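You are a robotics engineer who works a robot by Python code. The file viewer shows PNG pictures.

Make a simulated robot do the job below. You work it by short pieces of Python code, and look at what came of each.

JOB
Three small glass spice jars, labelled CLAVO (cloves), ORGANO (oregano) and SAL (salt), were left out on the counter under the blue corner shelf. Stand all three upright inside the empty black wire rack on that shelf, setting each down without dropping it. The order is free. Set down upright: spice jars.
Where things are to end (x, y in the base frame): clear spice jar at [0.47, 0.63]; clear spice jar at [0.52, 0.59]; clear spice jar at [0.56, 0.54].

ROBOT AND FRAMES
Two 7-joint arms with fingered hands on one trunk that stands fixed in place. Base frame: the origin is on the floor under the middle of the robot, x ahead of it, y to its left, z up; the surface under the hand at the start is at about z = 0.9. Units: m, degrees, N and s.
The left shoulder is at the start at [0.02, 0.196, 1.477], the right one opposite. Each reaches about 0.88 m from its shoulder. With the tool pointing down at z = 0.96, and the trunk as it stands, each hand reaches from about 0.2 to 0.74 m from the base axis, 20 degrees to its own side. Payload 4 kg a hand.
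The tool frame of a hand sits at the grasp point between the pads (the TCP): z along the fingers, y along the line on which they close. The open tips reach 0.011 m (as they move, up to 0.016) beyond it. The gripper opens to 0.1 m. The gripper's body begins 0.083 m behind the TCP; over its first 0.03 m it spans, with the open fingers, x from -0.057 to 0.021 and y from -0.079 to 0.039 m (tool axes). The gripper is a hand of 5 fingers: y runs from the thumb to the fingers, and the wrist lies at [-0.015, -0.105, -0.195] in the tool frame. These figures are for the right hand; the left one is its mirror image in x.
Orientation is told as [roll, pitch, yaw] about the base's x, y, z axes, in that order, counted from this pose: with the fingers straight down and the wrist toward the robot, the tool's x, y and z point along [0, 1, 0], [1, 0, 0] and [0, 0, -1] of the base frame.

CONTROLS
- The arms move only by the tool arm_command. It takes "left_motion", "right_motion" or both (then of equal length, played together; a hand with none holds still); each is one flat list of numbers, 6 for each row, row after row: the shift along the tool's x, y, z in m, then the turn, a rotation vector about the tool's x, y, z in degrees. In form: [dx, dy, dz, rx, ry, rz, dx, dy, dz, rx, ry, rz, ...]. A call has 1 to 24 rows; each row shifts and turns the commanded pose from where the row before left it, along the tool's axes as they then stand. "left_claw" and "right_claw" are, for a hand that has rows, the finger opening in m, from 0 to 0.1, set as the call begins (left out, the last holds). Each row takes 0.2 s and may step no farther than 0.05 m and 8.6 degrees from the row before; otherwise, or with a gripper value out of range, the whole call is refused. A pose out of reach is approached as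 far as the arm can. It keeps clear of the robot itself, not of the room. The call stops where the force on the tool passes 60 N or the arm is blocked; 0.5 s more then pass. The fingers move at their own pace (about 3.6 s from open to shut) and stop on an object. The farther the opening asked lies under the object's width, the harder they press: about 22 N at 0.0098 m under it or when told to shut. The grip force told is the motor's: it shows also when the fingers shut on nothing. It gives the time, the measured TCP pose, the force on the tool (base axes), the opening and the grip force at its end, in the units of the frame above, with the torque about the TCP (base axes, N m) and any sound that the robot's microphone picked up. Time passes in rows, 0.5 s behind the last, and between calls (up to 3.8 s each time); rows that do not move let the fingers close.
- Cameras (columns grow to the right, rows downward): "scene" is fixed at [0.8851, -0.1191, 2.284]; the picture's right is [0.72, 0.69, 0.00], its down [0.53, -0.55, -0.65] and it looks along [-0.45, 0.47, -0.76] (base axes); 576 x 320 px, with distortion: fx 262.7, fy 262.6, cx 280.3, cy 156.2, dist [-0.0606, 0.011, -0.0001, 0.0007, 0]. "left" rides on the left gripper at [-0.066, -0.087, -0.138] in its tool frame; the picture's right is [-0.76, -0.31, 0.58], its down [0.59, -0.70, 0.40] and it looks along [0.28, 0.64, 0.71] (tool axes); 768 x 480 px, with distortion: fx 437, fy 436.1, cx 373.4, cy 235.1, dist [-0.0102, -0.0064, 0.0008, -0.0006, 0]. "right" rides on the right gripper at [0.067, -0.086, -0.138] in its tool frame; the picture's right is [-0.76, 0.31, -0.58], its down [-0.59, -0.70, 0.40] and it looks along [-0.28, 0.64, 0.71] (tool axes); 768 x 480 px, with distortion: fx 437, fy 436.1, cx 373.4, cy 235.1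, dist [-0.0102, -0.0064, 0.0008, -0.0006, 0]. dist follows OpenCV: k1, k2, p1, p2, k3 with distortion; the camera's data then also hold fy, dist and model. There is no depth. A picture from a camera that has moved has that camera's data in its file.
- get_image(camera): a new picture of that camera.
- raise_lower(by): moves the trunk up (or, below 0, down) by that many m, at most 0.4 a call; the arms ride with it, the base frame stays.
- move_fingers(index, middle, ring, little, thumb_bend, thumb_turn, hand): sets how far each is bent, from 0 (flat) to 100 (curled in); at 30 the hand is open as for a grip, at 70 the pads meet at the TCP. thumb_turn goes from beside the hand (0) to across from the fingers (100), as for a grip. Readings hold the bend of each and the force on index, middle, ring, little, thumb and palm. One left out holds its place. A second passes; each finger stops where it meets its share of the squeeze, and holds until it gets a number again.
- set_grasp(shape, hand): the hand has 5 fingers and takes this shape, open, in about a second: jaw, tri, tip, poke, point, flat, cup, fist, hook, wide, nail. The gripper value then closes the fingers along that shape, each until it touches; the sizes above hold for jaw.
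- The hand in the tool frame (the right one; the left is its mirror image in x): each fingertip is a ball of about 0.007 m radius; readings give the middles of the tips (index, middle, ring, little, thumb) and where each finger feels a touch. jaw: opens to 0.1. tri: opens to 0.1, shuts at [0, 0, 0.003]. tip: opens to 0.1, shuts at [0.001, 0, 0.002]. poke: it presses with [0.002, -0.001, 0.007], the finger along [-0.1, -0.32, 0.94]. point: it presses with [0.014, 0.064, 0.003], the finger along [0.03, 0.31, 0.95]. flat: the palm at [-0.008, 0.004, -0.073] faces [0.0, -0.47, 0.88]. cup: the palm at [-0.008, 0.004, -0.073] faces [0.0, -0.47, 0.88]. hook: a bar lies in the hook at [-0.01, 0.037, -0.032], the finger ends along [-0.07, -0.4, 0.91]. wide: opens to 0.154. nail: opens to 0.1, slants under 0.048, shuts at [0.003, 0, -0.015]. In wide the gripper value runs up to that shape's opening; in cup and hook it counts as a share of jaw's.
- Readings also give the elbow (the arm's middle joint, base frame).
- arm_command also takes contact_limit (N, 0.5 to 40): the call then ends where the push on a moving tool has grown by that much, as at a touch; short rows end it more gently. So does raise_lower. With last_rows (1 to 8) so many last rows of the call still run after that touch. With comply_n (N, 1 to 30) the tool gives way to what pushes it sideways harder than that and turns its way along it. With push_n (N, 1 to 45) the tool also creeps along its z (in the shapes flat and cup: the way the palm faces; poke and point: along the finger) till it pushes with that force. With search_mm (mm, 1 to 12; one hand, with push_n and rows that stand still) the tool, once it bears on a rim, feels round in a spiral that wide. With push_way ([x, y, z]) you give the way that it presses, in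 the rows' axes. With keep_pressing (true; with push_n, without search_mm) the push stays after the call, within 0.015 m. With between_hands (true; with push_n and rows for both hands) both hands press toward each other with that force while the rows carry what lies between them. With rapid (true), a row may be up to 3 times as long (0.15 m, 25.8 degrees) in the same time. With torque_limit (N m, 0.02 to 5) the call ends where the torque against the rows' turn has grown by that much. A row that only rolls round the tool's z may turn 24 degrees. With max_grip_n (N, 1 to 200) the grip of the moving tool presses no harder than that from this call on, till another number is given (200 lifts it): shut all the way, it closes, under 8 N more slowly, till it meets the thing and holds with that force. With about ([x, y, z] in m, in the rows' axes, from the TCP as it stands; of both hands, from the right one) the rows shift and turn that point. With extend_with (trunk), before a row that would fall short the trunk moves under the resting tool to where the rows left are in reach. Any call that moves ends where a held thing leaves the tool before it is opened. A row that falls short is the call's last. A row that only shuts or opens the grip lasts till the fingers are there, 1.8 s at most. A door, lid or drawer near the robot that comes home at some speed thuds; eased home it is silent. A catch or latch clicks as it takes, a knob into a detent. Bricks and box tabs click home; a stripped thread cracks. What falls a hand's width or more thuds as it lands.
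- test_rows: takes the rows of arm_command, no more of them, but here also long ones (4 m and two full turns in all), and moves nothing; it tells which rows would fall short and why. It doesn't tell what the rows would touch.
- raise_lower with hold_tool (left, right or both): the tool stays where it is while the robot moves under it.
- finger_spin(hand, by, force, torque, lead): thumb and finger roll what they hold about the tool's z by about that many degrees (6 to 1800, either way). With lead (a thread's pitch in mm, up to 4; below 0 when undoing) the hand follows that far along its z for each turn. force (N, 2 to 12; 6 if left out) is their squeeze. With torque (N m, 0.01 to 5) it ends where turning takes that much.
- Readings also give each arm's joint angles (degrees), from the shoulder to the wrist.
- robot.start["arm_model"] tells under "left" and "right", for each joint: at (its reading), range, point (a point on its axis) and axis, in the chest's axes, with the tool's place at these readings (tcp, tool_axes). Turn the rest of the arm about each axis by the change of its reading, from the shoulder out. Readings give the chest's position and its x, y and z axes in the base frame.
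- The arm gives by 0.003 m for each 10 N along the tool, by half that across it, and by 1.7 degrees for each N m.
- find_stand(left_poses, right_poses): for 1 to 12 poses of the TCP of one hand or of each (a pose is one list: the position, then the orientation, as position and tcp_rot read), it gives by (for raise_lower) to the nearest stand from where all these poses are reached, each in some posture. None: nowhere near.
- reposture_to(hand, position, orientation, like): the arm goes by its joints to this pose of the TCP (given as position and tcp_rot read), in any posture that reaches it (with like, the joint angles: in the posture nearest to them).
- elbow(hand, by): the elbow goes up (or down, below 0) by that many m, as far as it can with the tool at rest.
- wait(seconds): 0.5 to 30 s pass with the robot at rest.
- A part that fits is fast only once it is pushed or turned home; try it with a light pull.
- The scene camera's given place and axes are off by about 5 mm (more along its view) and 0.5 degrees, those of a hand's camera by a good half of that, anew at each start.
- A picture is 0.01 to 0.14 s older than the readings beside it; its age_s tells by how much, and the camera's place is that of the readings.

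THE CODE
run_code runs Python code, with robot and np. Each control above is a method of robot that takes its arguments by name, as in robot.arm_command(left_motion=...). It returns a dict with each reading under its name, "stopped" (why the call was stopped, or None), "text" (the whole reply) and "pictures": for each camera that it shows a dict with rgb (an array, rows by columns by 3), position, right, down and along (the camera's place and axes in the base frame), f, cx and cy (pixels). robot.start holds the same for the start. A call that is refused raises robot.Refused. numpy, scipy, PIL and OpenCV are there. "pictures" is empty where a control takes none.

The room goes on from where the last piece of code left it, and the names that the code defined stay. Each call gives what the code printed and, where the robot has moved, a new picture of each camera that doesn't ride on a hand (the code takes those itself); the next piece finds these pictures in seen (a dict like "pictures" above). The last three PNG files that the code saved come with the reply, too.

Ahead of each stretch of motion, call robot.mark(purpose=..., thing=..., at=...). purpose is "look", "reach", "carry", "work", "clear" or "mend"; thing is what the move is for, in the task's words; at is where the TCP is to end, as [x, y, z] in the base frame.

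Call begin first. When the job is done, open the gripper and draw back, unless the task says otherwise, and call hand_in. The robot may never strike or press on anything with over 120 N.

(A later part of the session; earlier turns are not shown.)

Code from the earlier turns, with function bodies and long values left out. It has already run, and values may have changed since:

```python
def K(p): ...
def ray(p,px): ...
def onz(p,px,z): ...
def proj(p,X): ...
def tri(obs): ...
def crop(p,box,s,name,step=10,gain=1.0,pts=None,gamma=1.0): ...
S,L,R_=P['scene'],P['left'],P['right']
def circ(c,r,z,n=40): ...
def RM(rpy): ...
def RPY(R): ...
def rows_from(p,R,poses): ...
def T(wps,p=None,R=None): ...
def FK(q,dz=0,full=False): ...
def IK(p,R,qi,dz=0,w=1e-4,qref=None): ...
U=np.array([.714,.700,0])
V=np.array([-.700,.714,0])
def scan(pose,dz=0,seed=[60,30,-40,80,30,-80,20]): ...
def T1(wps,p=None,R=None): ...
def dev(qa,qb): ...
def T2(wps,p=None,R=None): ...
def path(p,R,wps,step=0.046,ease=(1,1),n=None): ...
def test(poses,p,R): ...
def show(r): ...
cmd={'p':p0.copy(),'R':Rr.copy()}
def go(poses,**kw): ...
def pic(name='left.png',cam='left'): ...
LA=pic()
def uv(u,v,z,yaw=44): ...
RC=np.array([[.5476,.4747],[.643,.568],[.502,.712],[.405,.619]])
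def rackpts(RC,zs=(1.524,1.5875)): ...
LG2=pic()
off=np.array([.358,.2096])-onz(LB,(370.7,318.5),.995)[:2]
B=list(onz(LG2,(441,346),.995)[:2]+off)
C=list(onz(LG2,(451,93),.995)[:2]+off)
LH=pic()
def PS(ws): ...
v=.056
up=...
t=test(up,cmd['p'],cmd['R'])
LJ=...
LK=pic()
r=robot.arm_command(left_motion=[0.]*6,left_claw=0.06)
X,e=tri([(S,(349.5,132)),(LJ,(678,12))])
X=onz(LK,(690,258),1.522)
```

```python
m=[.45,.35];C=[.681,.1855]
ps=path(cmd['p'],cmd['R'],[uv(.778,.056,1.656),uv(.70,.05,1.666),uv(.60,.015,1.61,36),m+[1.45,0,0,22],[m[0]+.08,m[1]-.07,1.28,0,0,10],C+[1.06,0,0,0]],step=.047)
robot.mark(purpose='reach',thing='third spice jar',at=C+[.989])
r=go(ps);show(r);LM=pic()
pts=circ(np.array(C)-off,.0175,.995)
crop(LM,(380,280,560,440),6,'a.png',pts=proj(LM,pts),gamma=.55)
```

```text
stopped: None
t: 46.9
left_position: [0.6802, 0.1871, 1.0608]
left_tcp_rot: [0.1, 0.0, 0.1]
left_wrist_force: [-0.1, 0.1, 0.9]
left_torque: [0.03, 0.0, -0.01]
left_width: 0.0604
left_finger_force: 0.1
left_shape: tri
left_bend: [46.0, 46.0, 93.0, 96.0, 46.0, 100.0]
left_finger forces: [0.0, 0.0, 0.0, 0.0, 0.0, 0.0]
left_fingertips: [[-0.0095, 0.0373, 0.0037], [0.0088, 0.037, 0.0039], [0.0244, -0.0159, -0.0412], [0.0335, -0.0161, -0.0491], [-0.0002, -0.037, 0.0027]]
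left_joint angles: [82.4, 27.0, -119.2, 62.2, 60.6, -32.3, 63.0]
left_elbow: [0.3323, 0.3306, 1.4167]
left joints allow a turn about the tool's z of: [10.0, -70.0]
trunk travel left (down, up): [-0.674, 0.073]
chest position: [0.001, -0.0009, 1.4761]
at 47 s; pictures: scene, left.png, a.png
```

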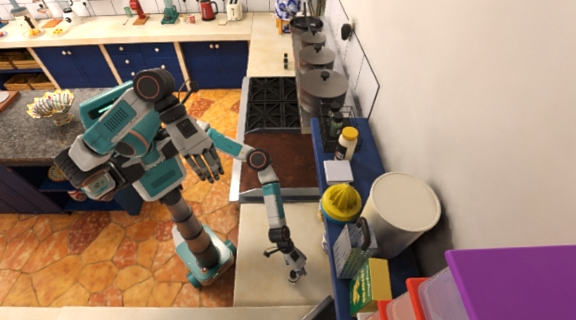

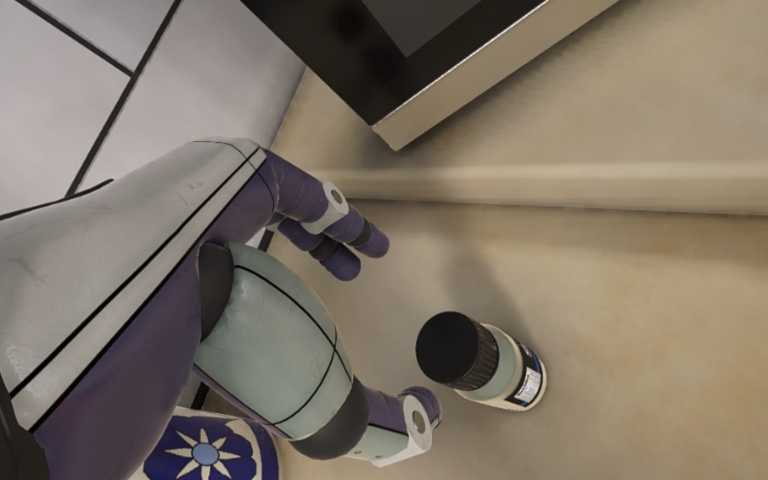

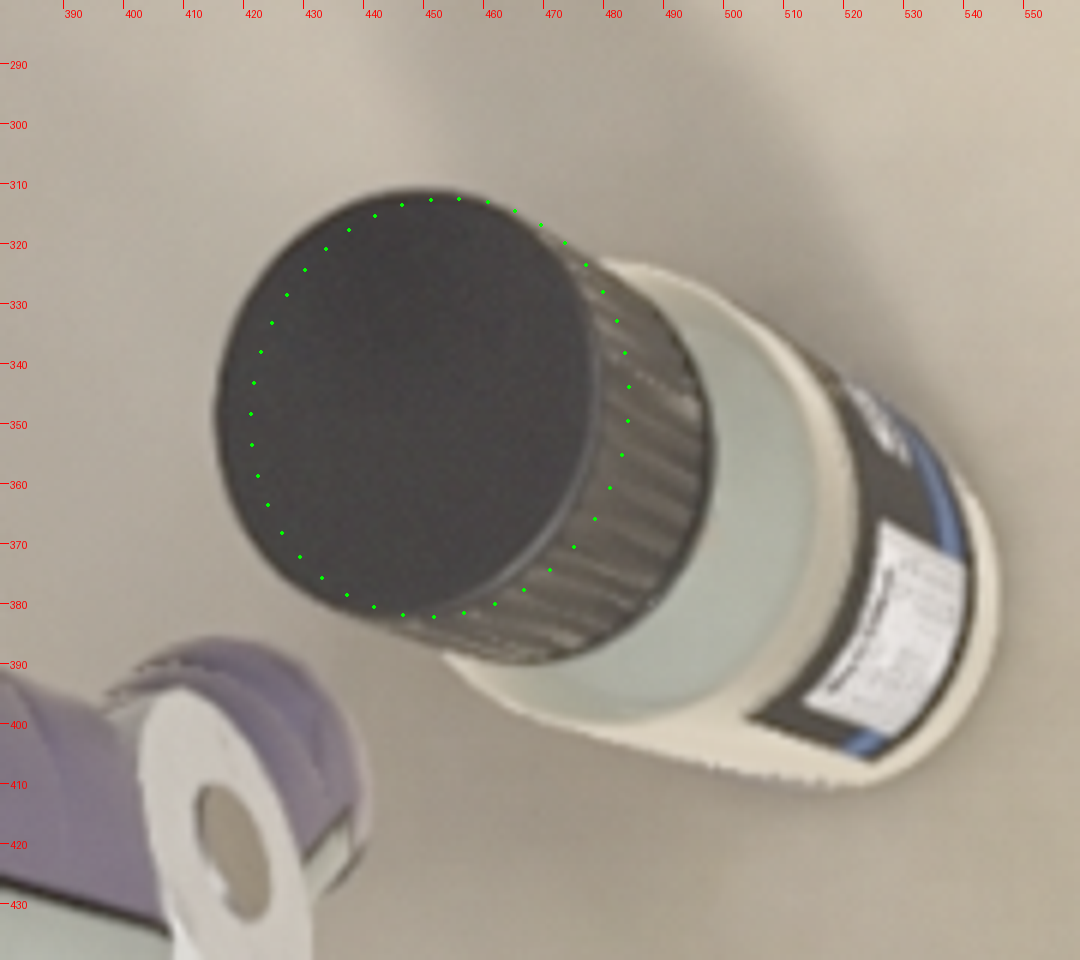

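```python
C=list(onz(LM,(447.5,346.7),.995)[:2]+[-.0037+.002,-.0021]);print(C)
cmd['p']=np.array(r['left_position'])-[0,0,.0008];cmd['R']=RM(r['left_tcp_rot'])
ps=path(cmd['p'],cmd['R'],[C+[1.025,0,0,0],C+[.989,0,0,0]],step=.035)
v=-.004
up=path(ps[-1][0],ps[-1][1],[[C[0]-.005,C[1]+.002,1.04,0,0,0],[.53,.28,1.28,0,0,16],[.45,.365,1.47,0,0,32],uv(.60,-.01,1.63,42),uv(.675,v,1.70),uv(.72,v,1.70)],step=.15,ease=(1,0))+PS([uv(.747,v,1.694),uv(.764,v,1.682),uv(.775,v,1.66),uv(.78,v,1.64),uv(.781,v,1.63)])
print(test(ps+up,cmd['p'],cmd['R']))
for q,Q in up[-6:]: print(np.linalg.norm(q+Q@np.array([.015,-.105,-.195])-[.0204,.196,1.477]))
robot.mark(purpose='reach',thing='third spice jar',at=C+[.989])
r=go(ps);print(r['stopped'],r['left_position'],r['left_tcp_rot'],r['left_finger forces'])
LN=pic()
```

```text
[np.float64(0.6836277944451122), np.float64(0.1881259508175214)]
every row is in reach
0.6342751611658004
0.650436326205322
0.6559569050457001
0.6514928688469596
0.6441505925444762
0.6394664887191442
None [0.6831, 0.1872, 0.9904] [0.0, 0.1, 0.1] [0.0, 0.0, 0.0, 0.0, 0.1, 0.0]
at 48 s; pictures: scene, left.png
```

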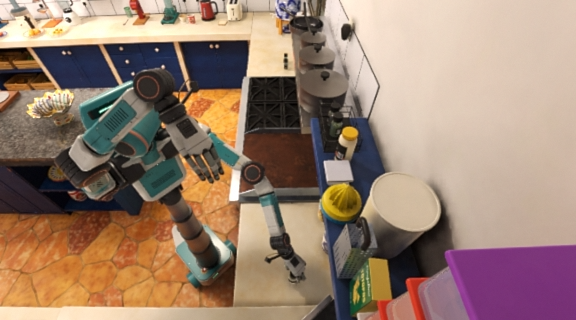

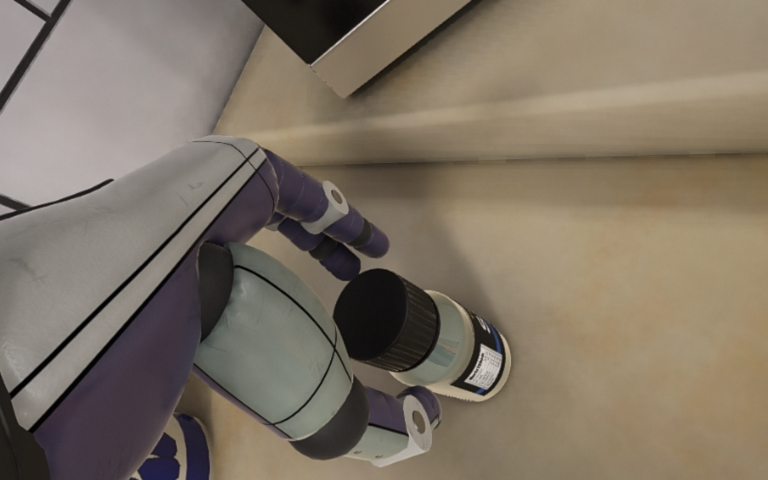

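```python
r=robot.arm_command(left_motion=[0.]*6,left_claw=0.0,max_grip_n=12);show(r)
zg=r['left_position'][2]
LO=pic()
v=-.003
up1=path(cmd['p'],cmd['R'],[[C[0]-.005,C[1]+.002,1.04,0,0,0],[.53,.28,1.28,0,0,16],[.45,.365,1.47,0,0,32],uv(.60,-.01,1.63,41),uv(.675,v,1.70,42),uv(.745,v,1.694,42)],step=.047)
up2=PS([uv(.76,v,1.685,42),uv(.772,v,1.666,42),uv(.779,v,1.645,42),uv(.781,v,1.63,42),uv(.781,v,1.624,42)])
print(len(up1),test(up1,cmd['p'],cmd['R']));print(test(up1[1::2]+up1[-1:]+up2,cmd['p'],cmd['R']))
print([(round(float(q@U),3),round(float(q[2]),3)) for q,_ in up1])
for q,Q in up1[-2:]+up2: print(np.linalg.norm(q+Q@np.array([.015,-.105,-.195])-[.0204,.196,1.477]))
```

```text
stopped: None
t: 50.4
left_position: [0.6839, 0.1879, 0.9893]
left_tcp_rot: [0.1, 0.0, 0.1]
left_wrist_force: [0.4, -0.3, 0.1]
left_mean force: [0.24, -0.13, 0.44]
left_torque: [-0.03, -0.03, -0.03]
left_width: 0.0284
left_finger_force: 8.5
left_shape: tri
left_bend: [60.0, 61.0, 97.0, 100.0, 56.0, 100.0]
left_finger forces: [4.7, 5.2, 0.0, 0.0, 9.2, 0.0]
left_fingertips: [[-0.0091, 0.0189, 0.0039], [0.0093, 0.019, 0.0035], [0.0227, -0.0178, -0.0466], [0.0322, -0.0171, -0.0562], [0.0002, -0.0259, 0.0029]]
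left_touch: [[-0.0075, 0.0148, 0.0034], [0.0071, 0.0137, 0.0039], -, -, [0.0005, -0.0208, 0.003]]
left_joint angles: [73.8, 20.7, -120.0, 47.8, 63.1, -24.9, 59.5]
left_elbow: [0.3304, 0.2928, 1.3685]
left joints allow a turn about the tool's z of: [0.0, -50.0]
trunk travel left (down, up): [-0.674, 0.073]
chest position: [0.0006, -0.0005, 1.4754]
22 every row is in reach
every row is in reach
[(0.619, 1.005), (0.618, 1.037), (0.613, 1.08), (0.606, 1.12), (0.598, 1.155), (0.59, 1.189), (0.582, 1.222), (0.577, 1.257), (0.573, 1.295), (0.571, 1.332), (0.57, 1.37), (0.571, 1.409), (0.574, 1.449), (0.579, 1.492), (0.584, 1.536), (0.589, 1.58), (0.598, 1.623), (0.619, 1.663), (0.653, 1.693), (0.697, 1.7), (0.729, 1.697), (0.745, 1.694)]
0.6386863671755376
0.6485937995545291
0.654391780558696
0.6523122602561907
0.645828722773229
0.6391596108468214
0.6359127362601414
at 50 s; pictures: scene, left.png
```

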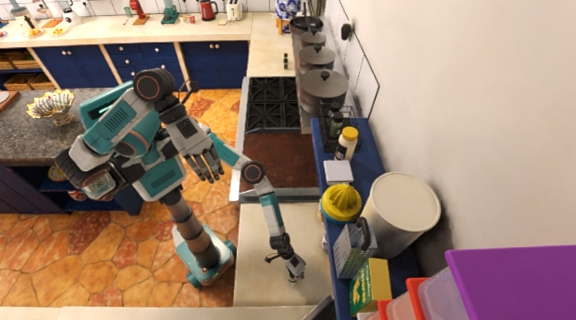

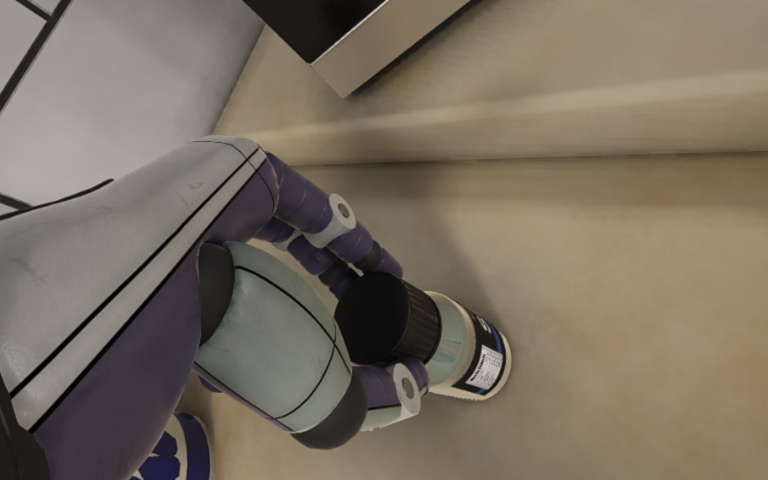

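```python
robot.mark(purpose='carry',thing='third spice jar',at=uv(.781,v,1.614)[:3])
r=go(up1);print(r['stopped'],r['left_position'],cmd['p'],r['left_tcp_rot'],r['left_wrist_force'],r['left_finger forces'],r['left_joint angles'])
X=np.array(r['left_position']);print(X@U,X@V)
LP=pic()
pts=np.vstack([rackpts(RC),circ(uv(.778,v,0),.0215,1.524)])
crop(LP,(280,120,768,480),2,'a.png',gamma=.45,step=20,pts=proj(LP,pts))
```

```text
None [0.5366, 0.5202, 1.6941] [0.534  0.5194 1.694 ] [-0.2, 0.0, 41.6] [-0.9, 0.2, -1.4] [6.0, 5.8, 0.0, 0.1, 12.0, 0.0] [138.3, 39.4, -104.0, 32.8, 76.0, -97.2, 24.2]
0.7472724 -0.004197199999999974
at 56 s; pictures: scene, left.png, a.png
```

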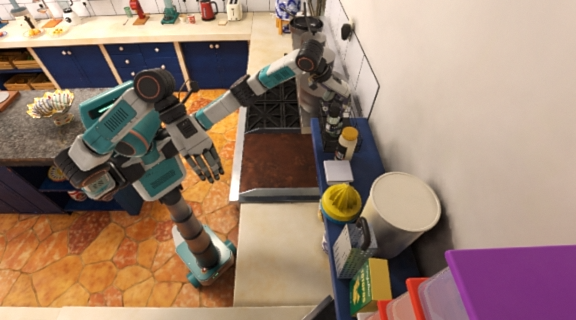

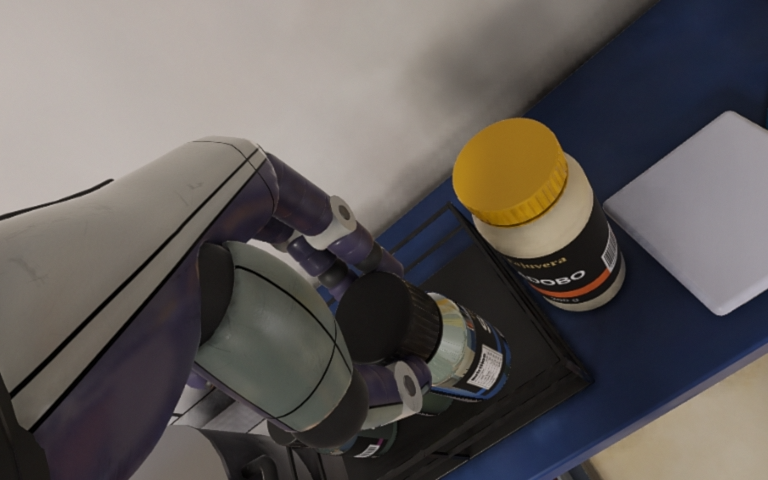

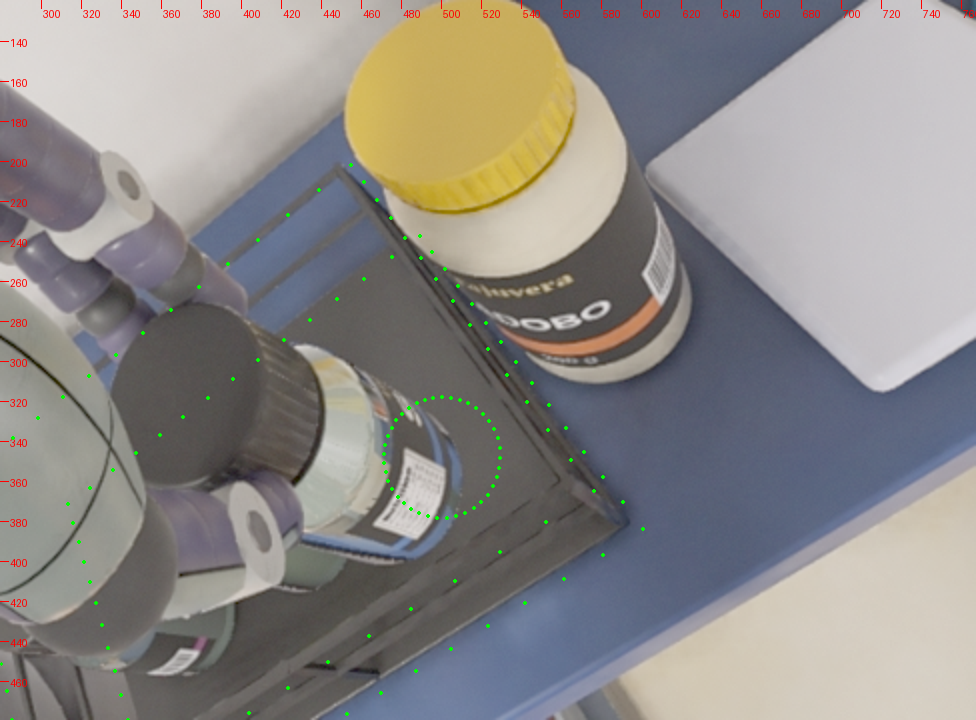

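```python
v=-.002
r=go(PS([uv(.76,v,1.685,42),uv(.772,v,1.666,42),uv(.778,v,1.645,42),uv(.780,v,1.63,42),uv(.780,v,1.624,42)]))
print(r['stopped'],r['left_position'],r['left_tcp_rot'],r['left_wrist_force'],r['left_finger forces'])
if not r['stopped'] and np.linalg.norm(np.array(r['left_wrist_force'])-[0,0,-1.4])<2:
    r=go(PS([uv(.780,v,z,42) for z in (1.619,1.616,1.614,1.613,1.612,1.611,1.610,1.609,1.608,1.607)]),contact_limit=3.5);show(r)
LQ=pic()
```

```text
None [0.5611, 0.5443, 1.6239] [-0.2, 0.0, 41.6] [0.4, 0.0, -1.7] [5.8, 6.8, 0.0, 0.1, 12.7, 0.0]
stopped: stopped in row 6 (left hand): the force on the tool changed by as much as was asked; the commanded pose now lies on the row's line, as far along as the tool got
t: 58.9
left_position: [0.5613, 0.5436, 1.6138]
left_tcp_rot: [-0.2, 0.0, 41.6]
left_wrist_force: [0.8, -0.3, -0.1]
left_torque: [-0.01, 0.02, 0.01]
left_width: 0.0267
left_finger_force: 11.9
left_shape: tri
left_bend: [60.0, 61.0, 100.0, 100.0, 56.0, 100.0]
left_finger forces: [5.7, 6.9, 0.1, 0.0, 12.9, 0.0]
left_fingertips: [[-0.0091, 0.0189, 0.0039], [0.0086, 0.018, 0.0032], [0.0222, -0.02, -0.0541], [0.0323, -0.017, -0.0632], [-0.0007, -0.0261, 0.0031]]
left_touch: [[-0.0077, 0.0152, 0.004], [0.007, 0.014, 0.0038], -, -, [-0.0003, -0.0209, 0.0026]]
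left_joint angles: [133.4, 48.9, -106.1, 46.4, 77.0, -90.7, 31.3]
left_elbow: [0.207, 0.4355, 1.6389]
left joints allow a turn about the tool's z of: [40.0, -40.0]
trunk travel left (down, up): [-0.673, 0.074]
chest position: [0.0003, 0.0, 1.4763]
stopped in row 6 (left hand): the force on the tool changed by as much as was asked; the commanded pose now lies on the row's line, as far along as the tool got
at 59 s; pictures: scene, left.png
```

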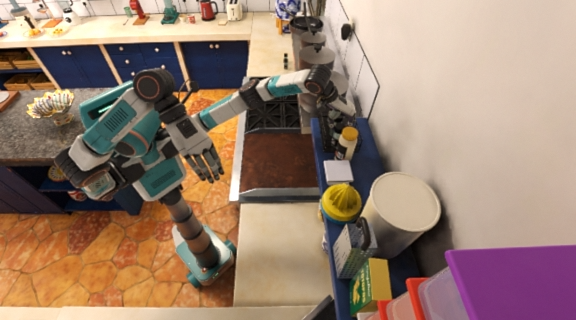

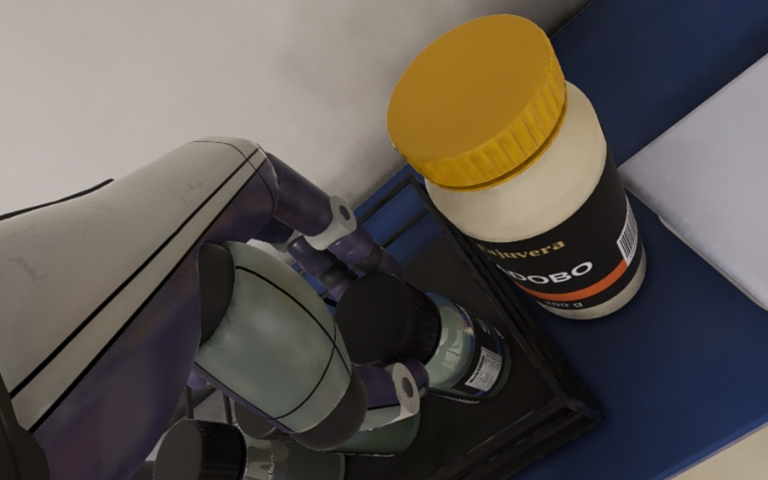

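```python
end=uv(.59,.08,1.69,42)
robot.mark(purpose='clear',thing='third spice jar',at=end[:3])
r=robot.arm_command(left_motion=[0.]*6,left_claw=0.06);print(r['stopped'],r['left_position'],r['left_width'],r['left_finger forces'])
cmd['p']=np.array(r['left_position']);cmd['R']=RM(r['left_tcp_rot'])
ps=path(cmd['p'],cmd['R'],[uv(.776,-.003,1.656,42),uv(.71,.015,1.675,42),end],step=.045)
t=test(ps,cmd['p'],cmd['R']);print(t,[(round(float(q@U),3),round(float(q[2]),3)) for q,_ in ps])
if 'every row' in t and r['left_width']>.055 and max(r['left_finger forces'])<.5:
    r=go(ps);show(r)
LR=pic();S2=robot.get_image(camera='scene')['pictures']['scene']
pts=np.vstack([circ(c,.0175,1.62) for c in ([.47,.63],[.52,.59],[.56,.54])])
crop(LR,(300,0,680,320),3,'a.png',gamma=.5,step=20,pts=proj(LR,pts))
crop(S2,(295,90,395,190),9,'b.png',gamma=.6)
```

```text
None [0.5601, 0.5448, 1.6145] 0.0603 [0.0, 0.0, 0.0, 0.1, 0.1, 0.0]
every row is in reach [(0.781, 1.629), (0.775, 1.657), (0.738, 1.67), (0.699, 1.677), (0.662, 1.683), (0.626, 1.688), (0.602, 1.69), (0.59, 1.69)]
stopped: None
t: 63.5
left_position: [0.3667, 0.4698, 1.6906]
left_tcp_rot: [0.3, 0.0, 42.1]
left_wrist_force: [-0.7, 0.9, -1.0]
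left_torque: [-0.04, 0.0, 0.03]
left_width: 0.0603
left_finger_force: 0.0
left_shape: tri
left_bend: [46.0, 46.0, 94.0, 96.0, 46.0, 100.0]
left_finger forces: [0.0, 0.0, 0.1, 0.1, 0.0, 0.0]
left_fingertips: [[-0.0096, 0.0365, 0.0047], [0.0092, 0.0367, 0.0039], [0.0237, -0.016, -0.0414], [0.0328, -0.016, -0.0487], [0.0003, -0.038, 0.003]]
left_joint angles: [165.2, 62.4, -114.9, 84.7, 84.0, -115.3, 47.1]
left_elbow: [0.0786, 0.4887, 1.6511]
left joints allow a turn about the tool's z of: [100.0, -10.0]
trunk travel left (down, up): [-0.673, 0.074]
chest position: [0.0008, 0.0, 1.476]
at 64 s; pictures: scene, left.png, a.png, b.png
```

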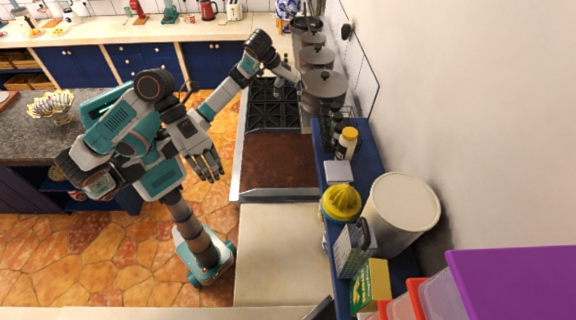

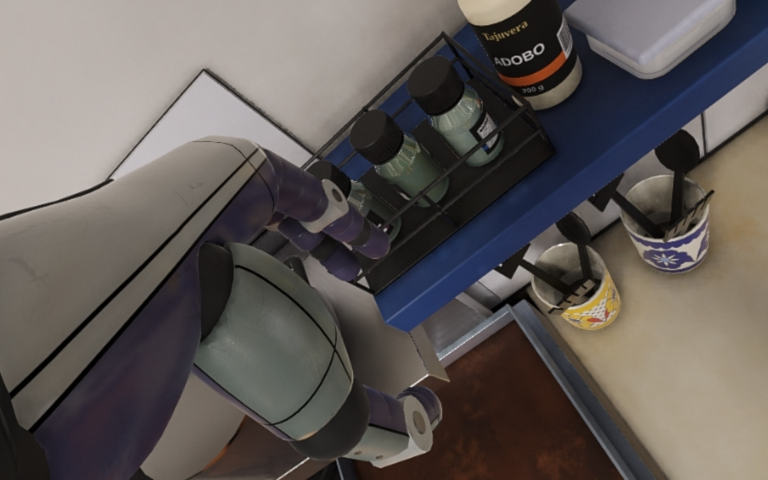

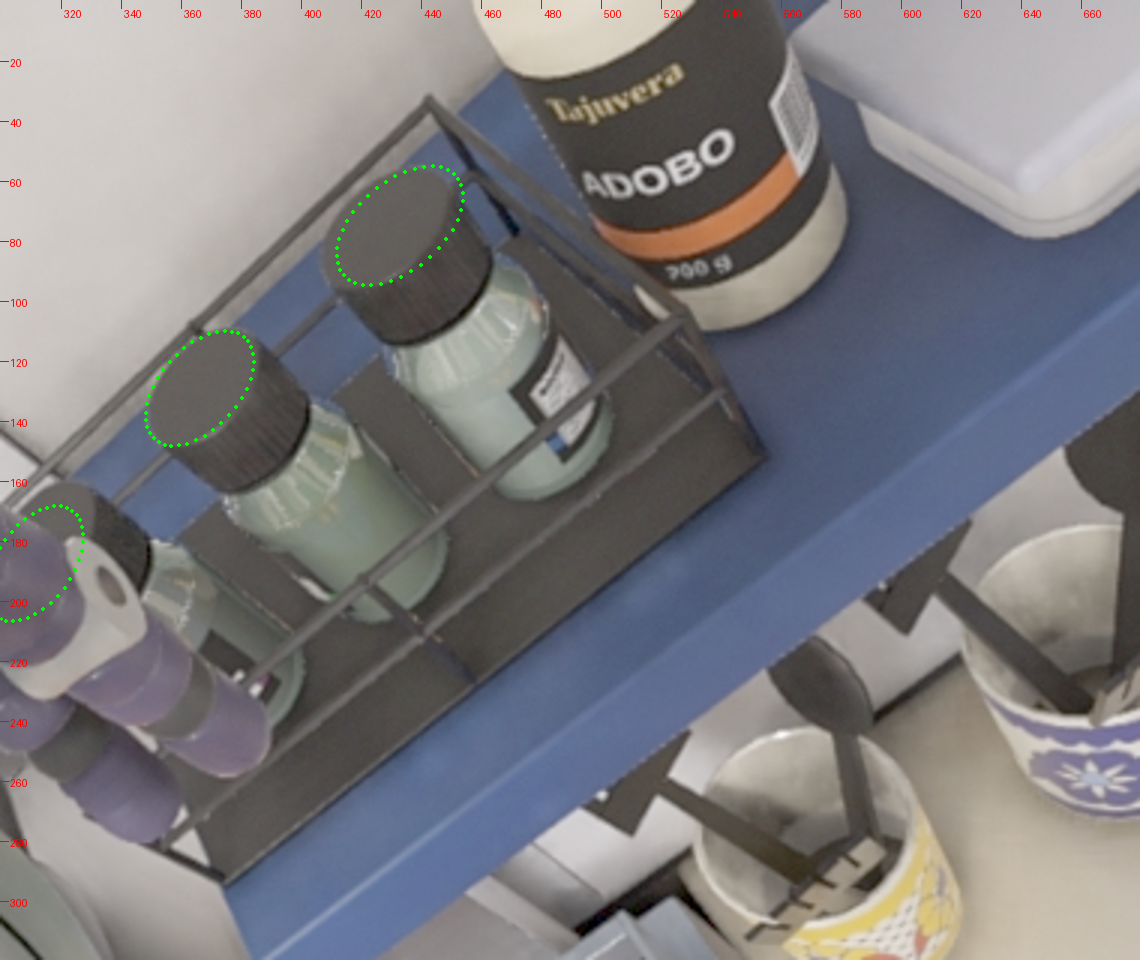

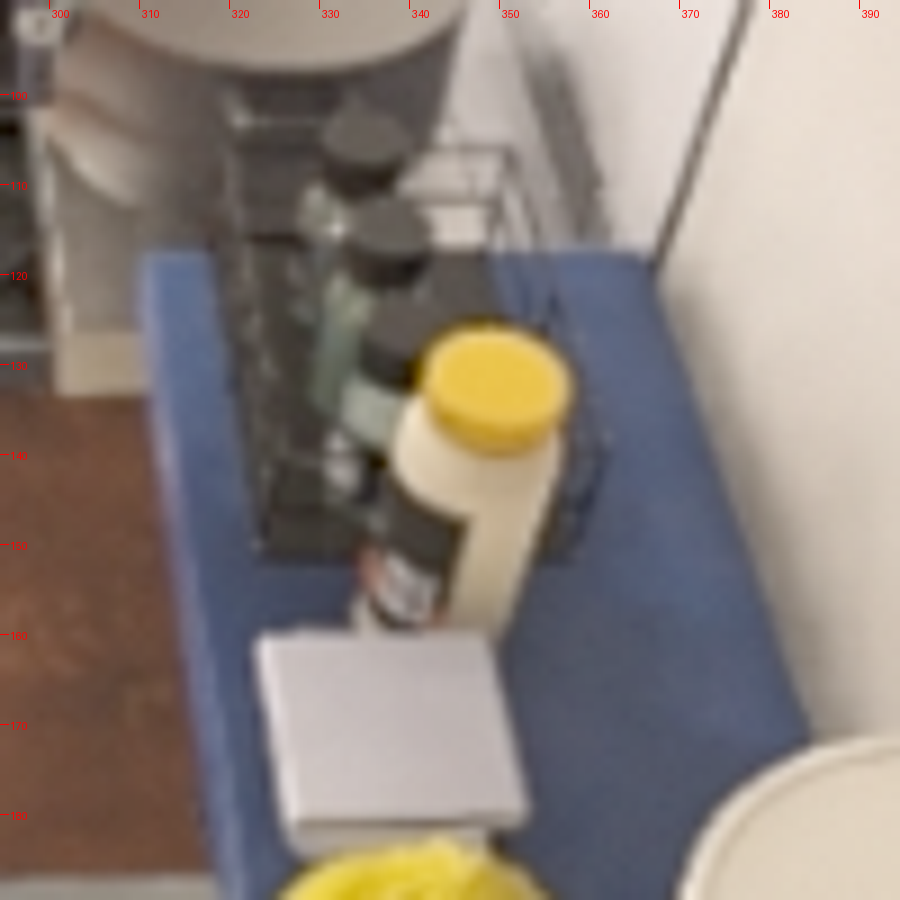

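Request:
hand_in()

```text
Handed in.
```

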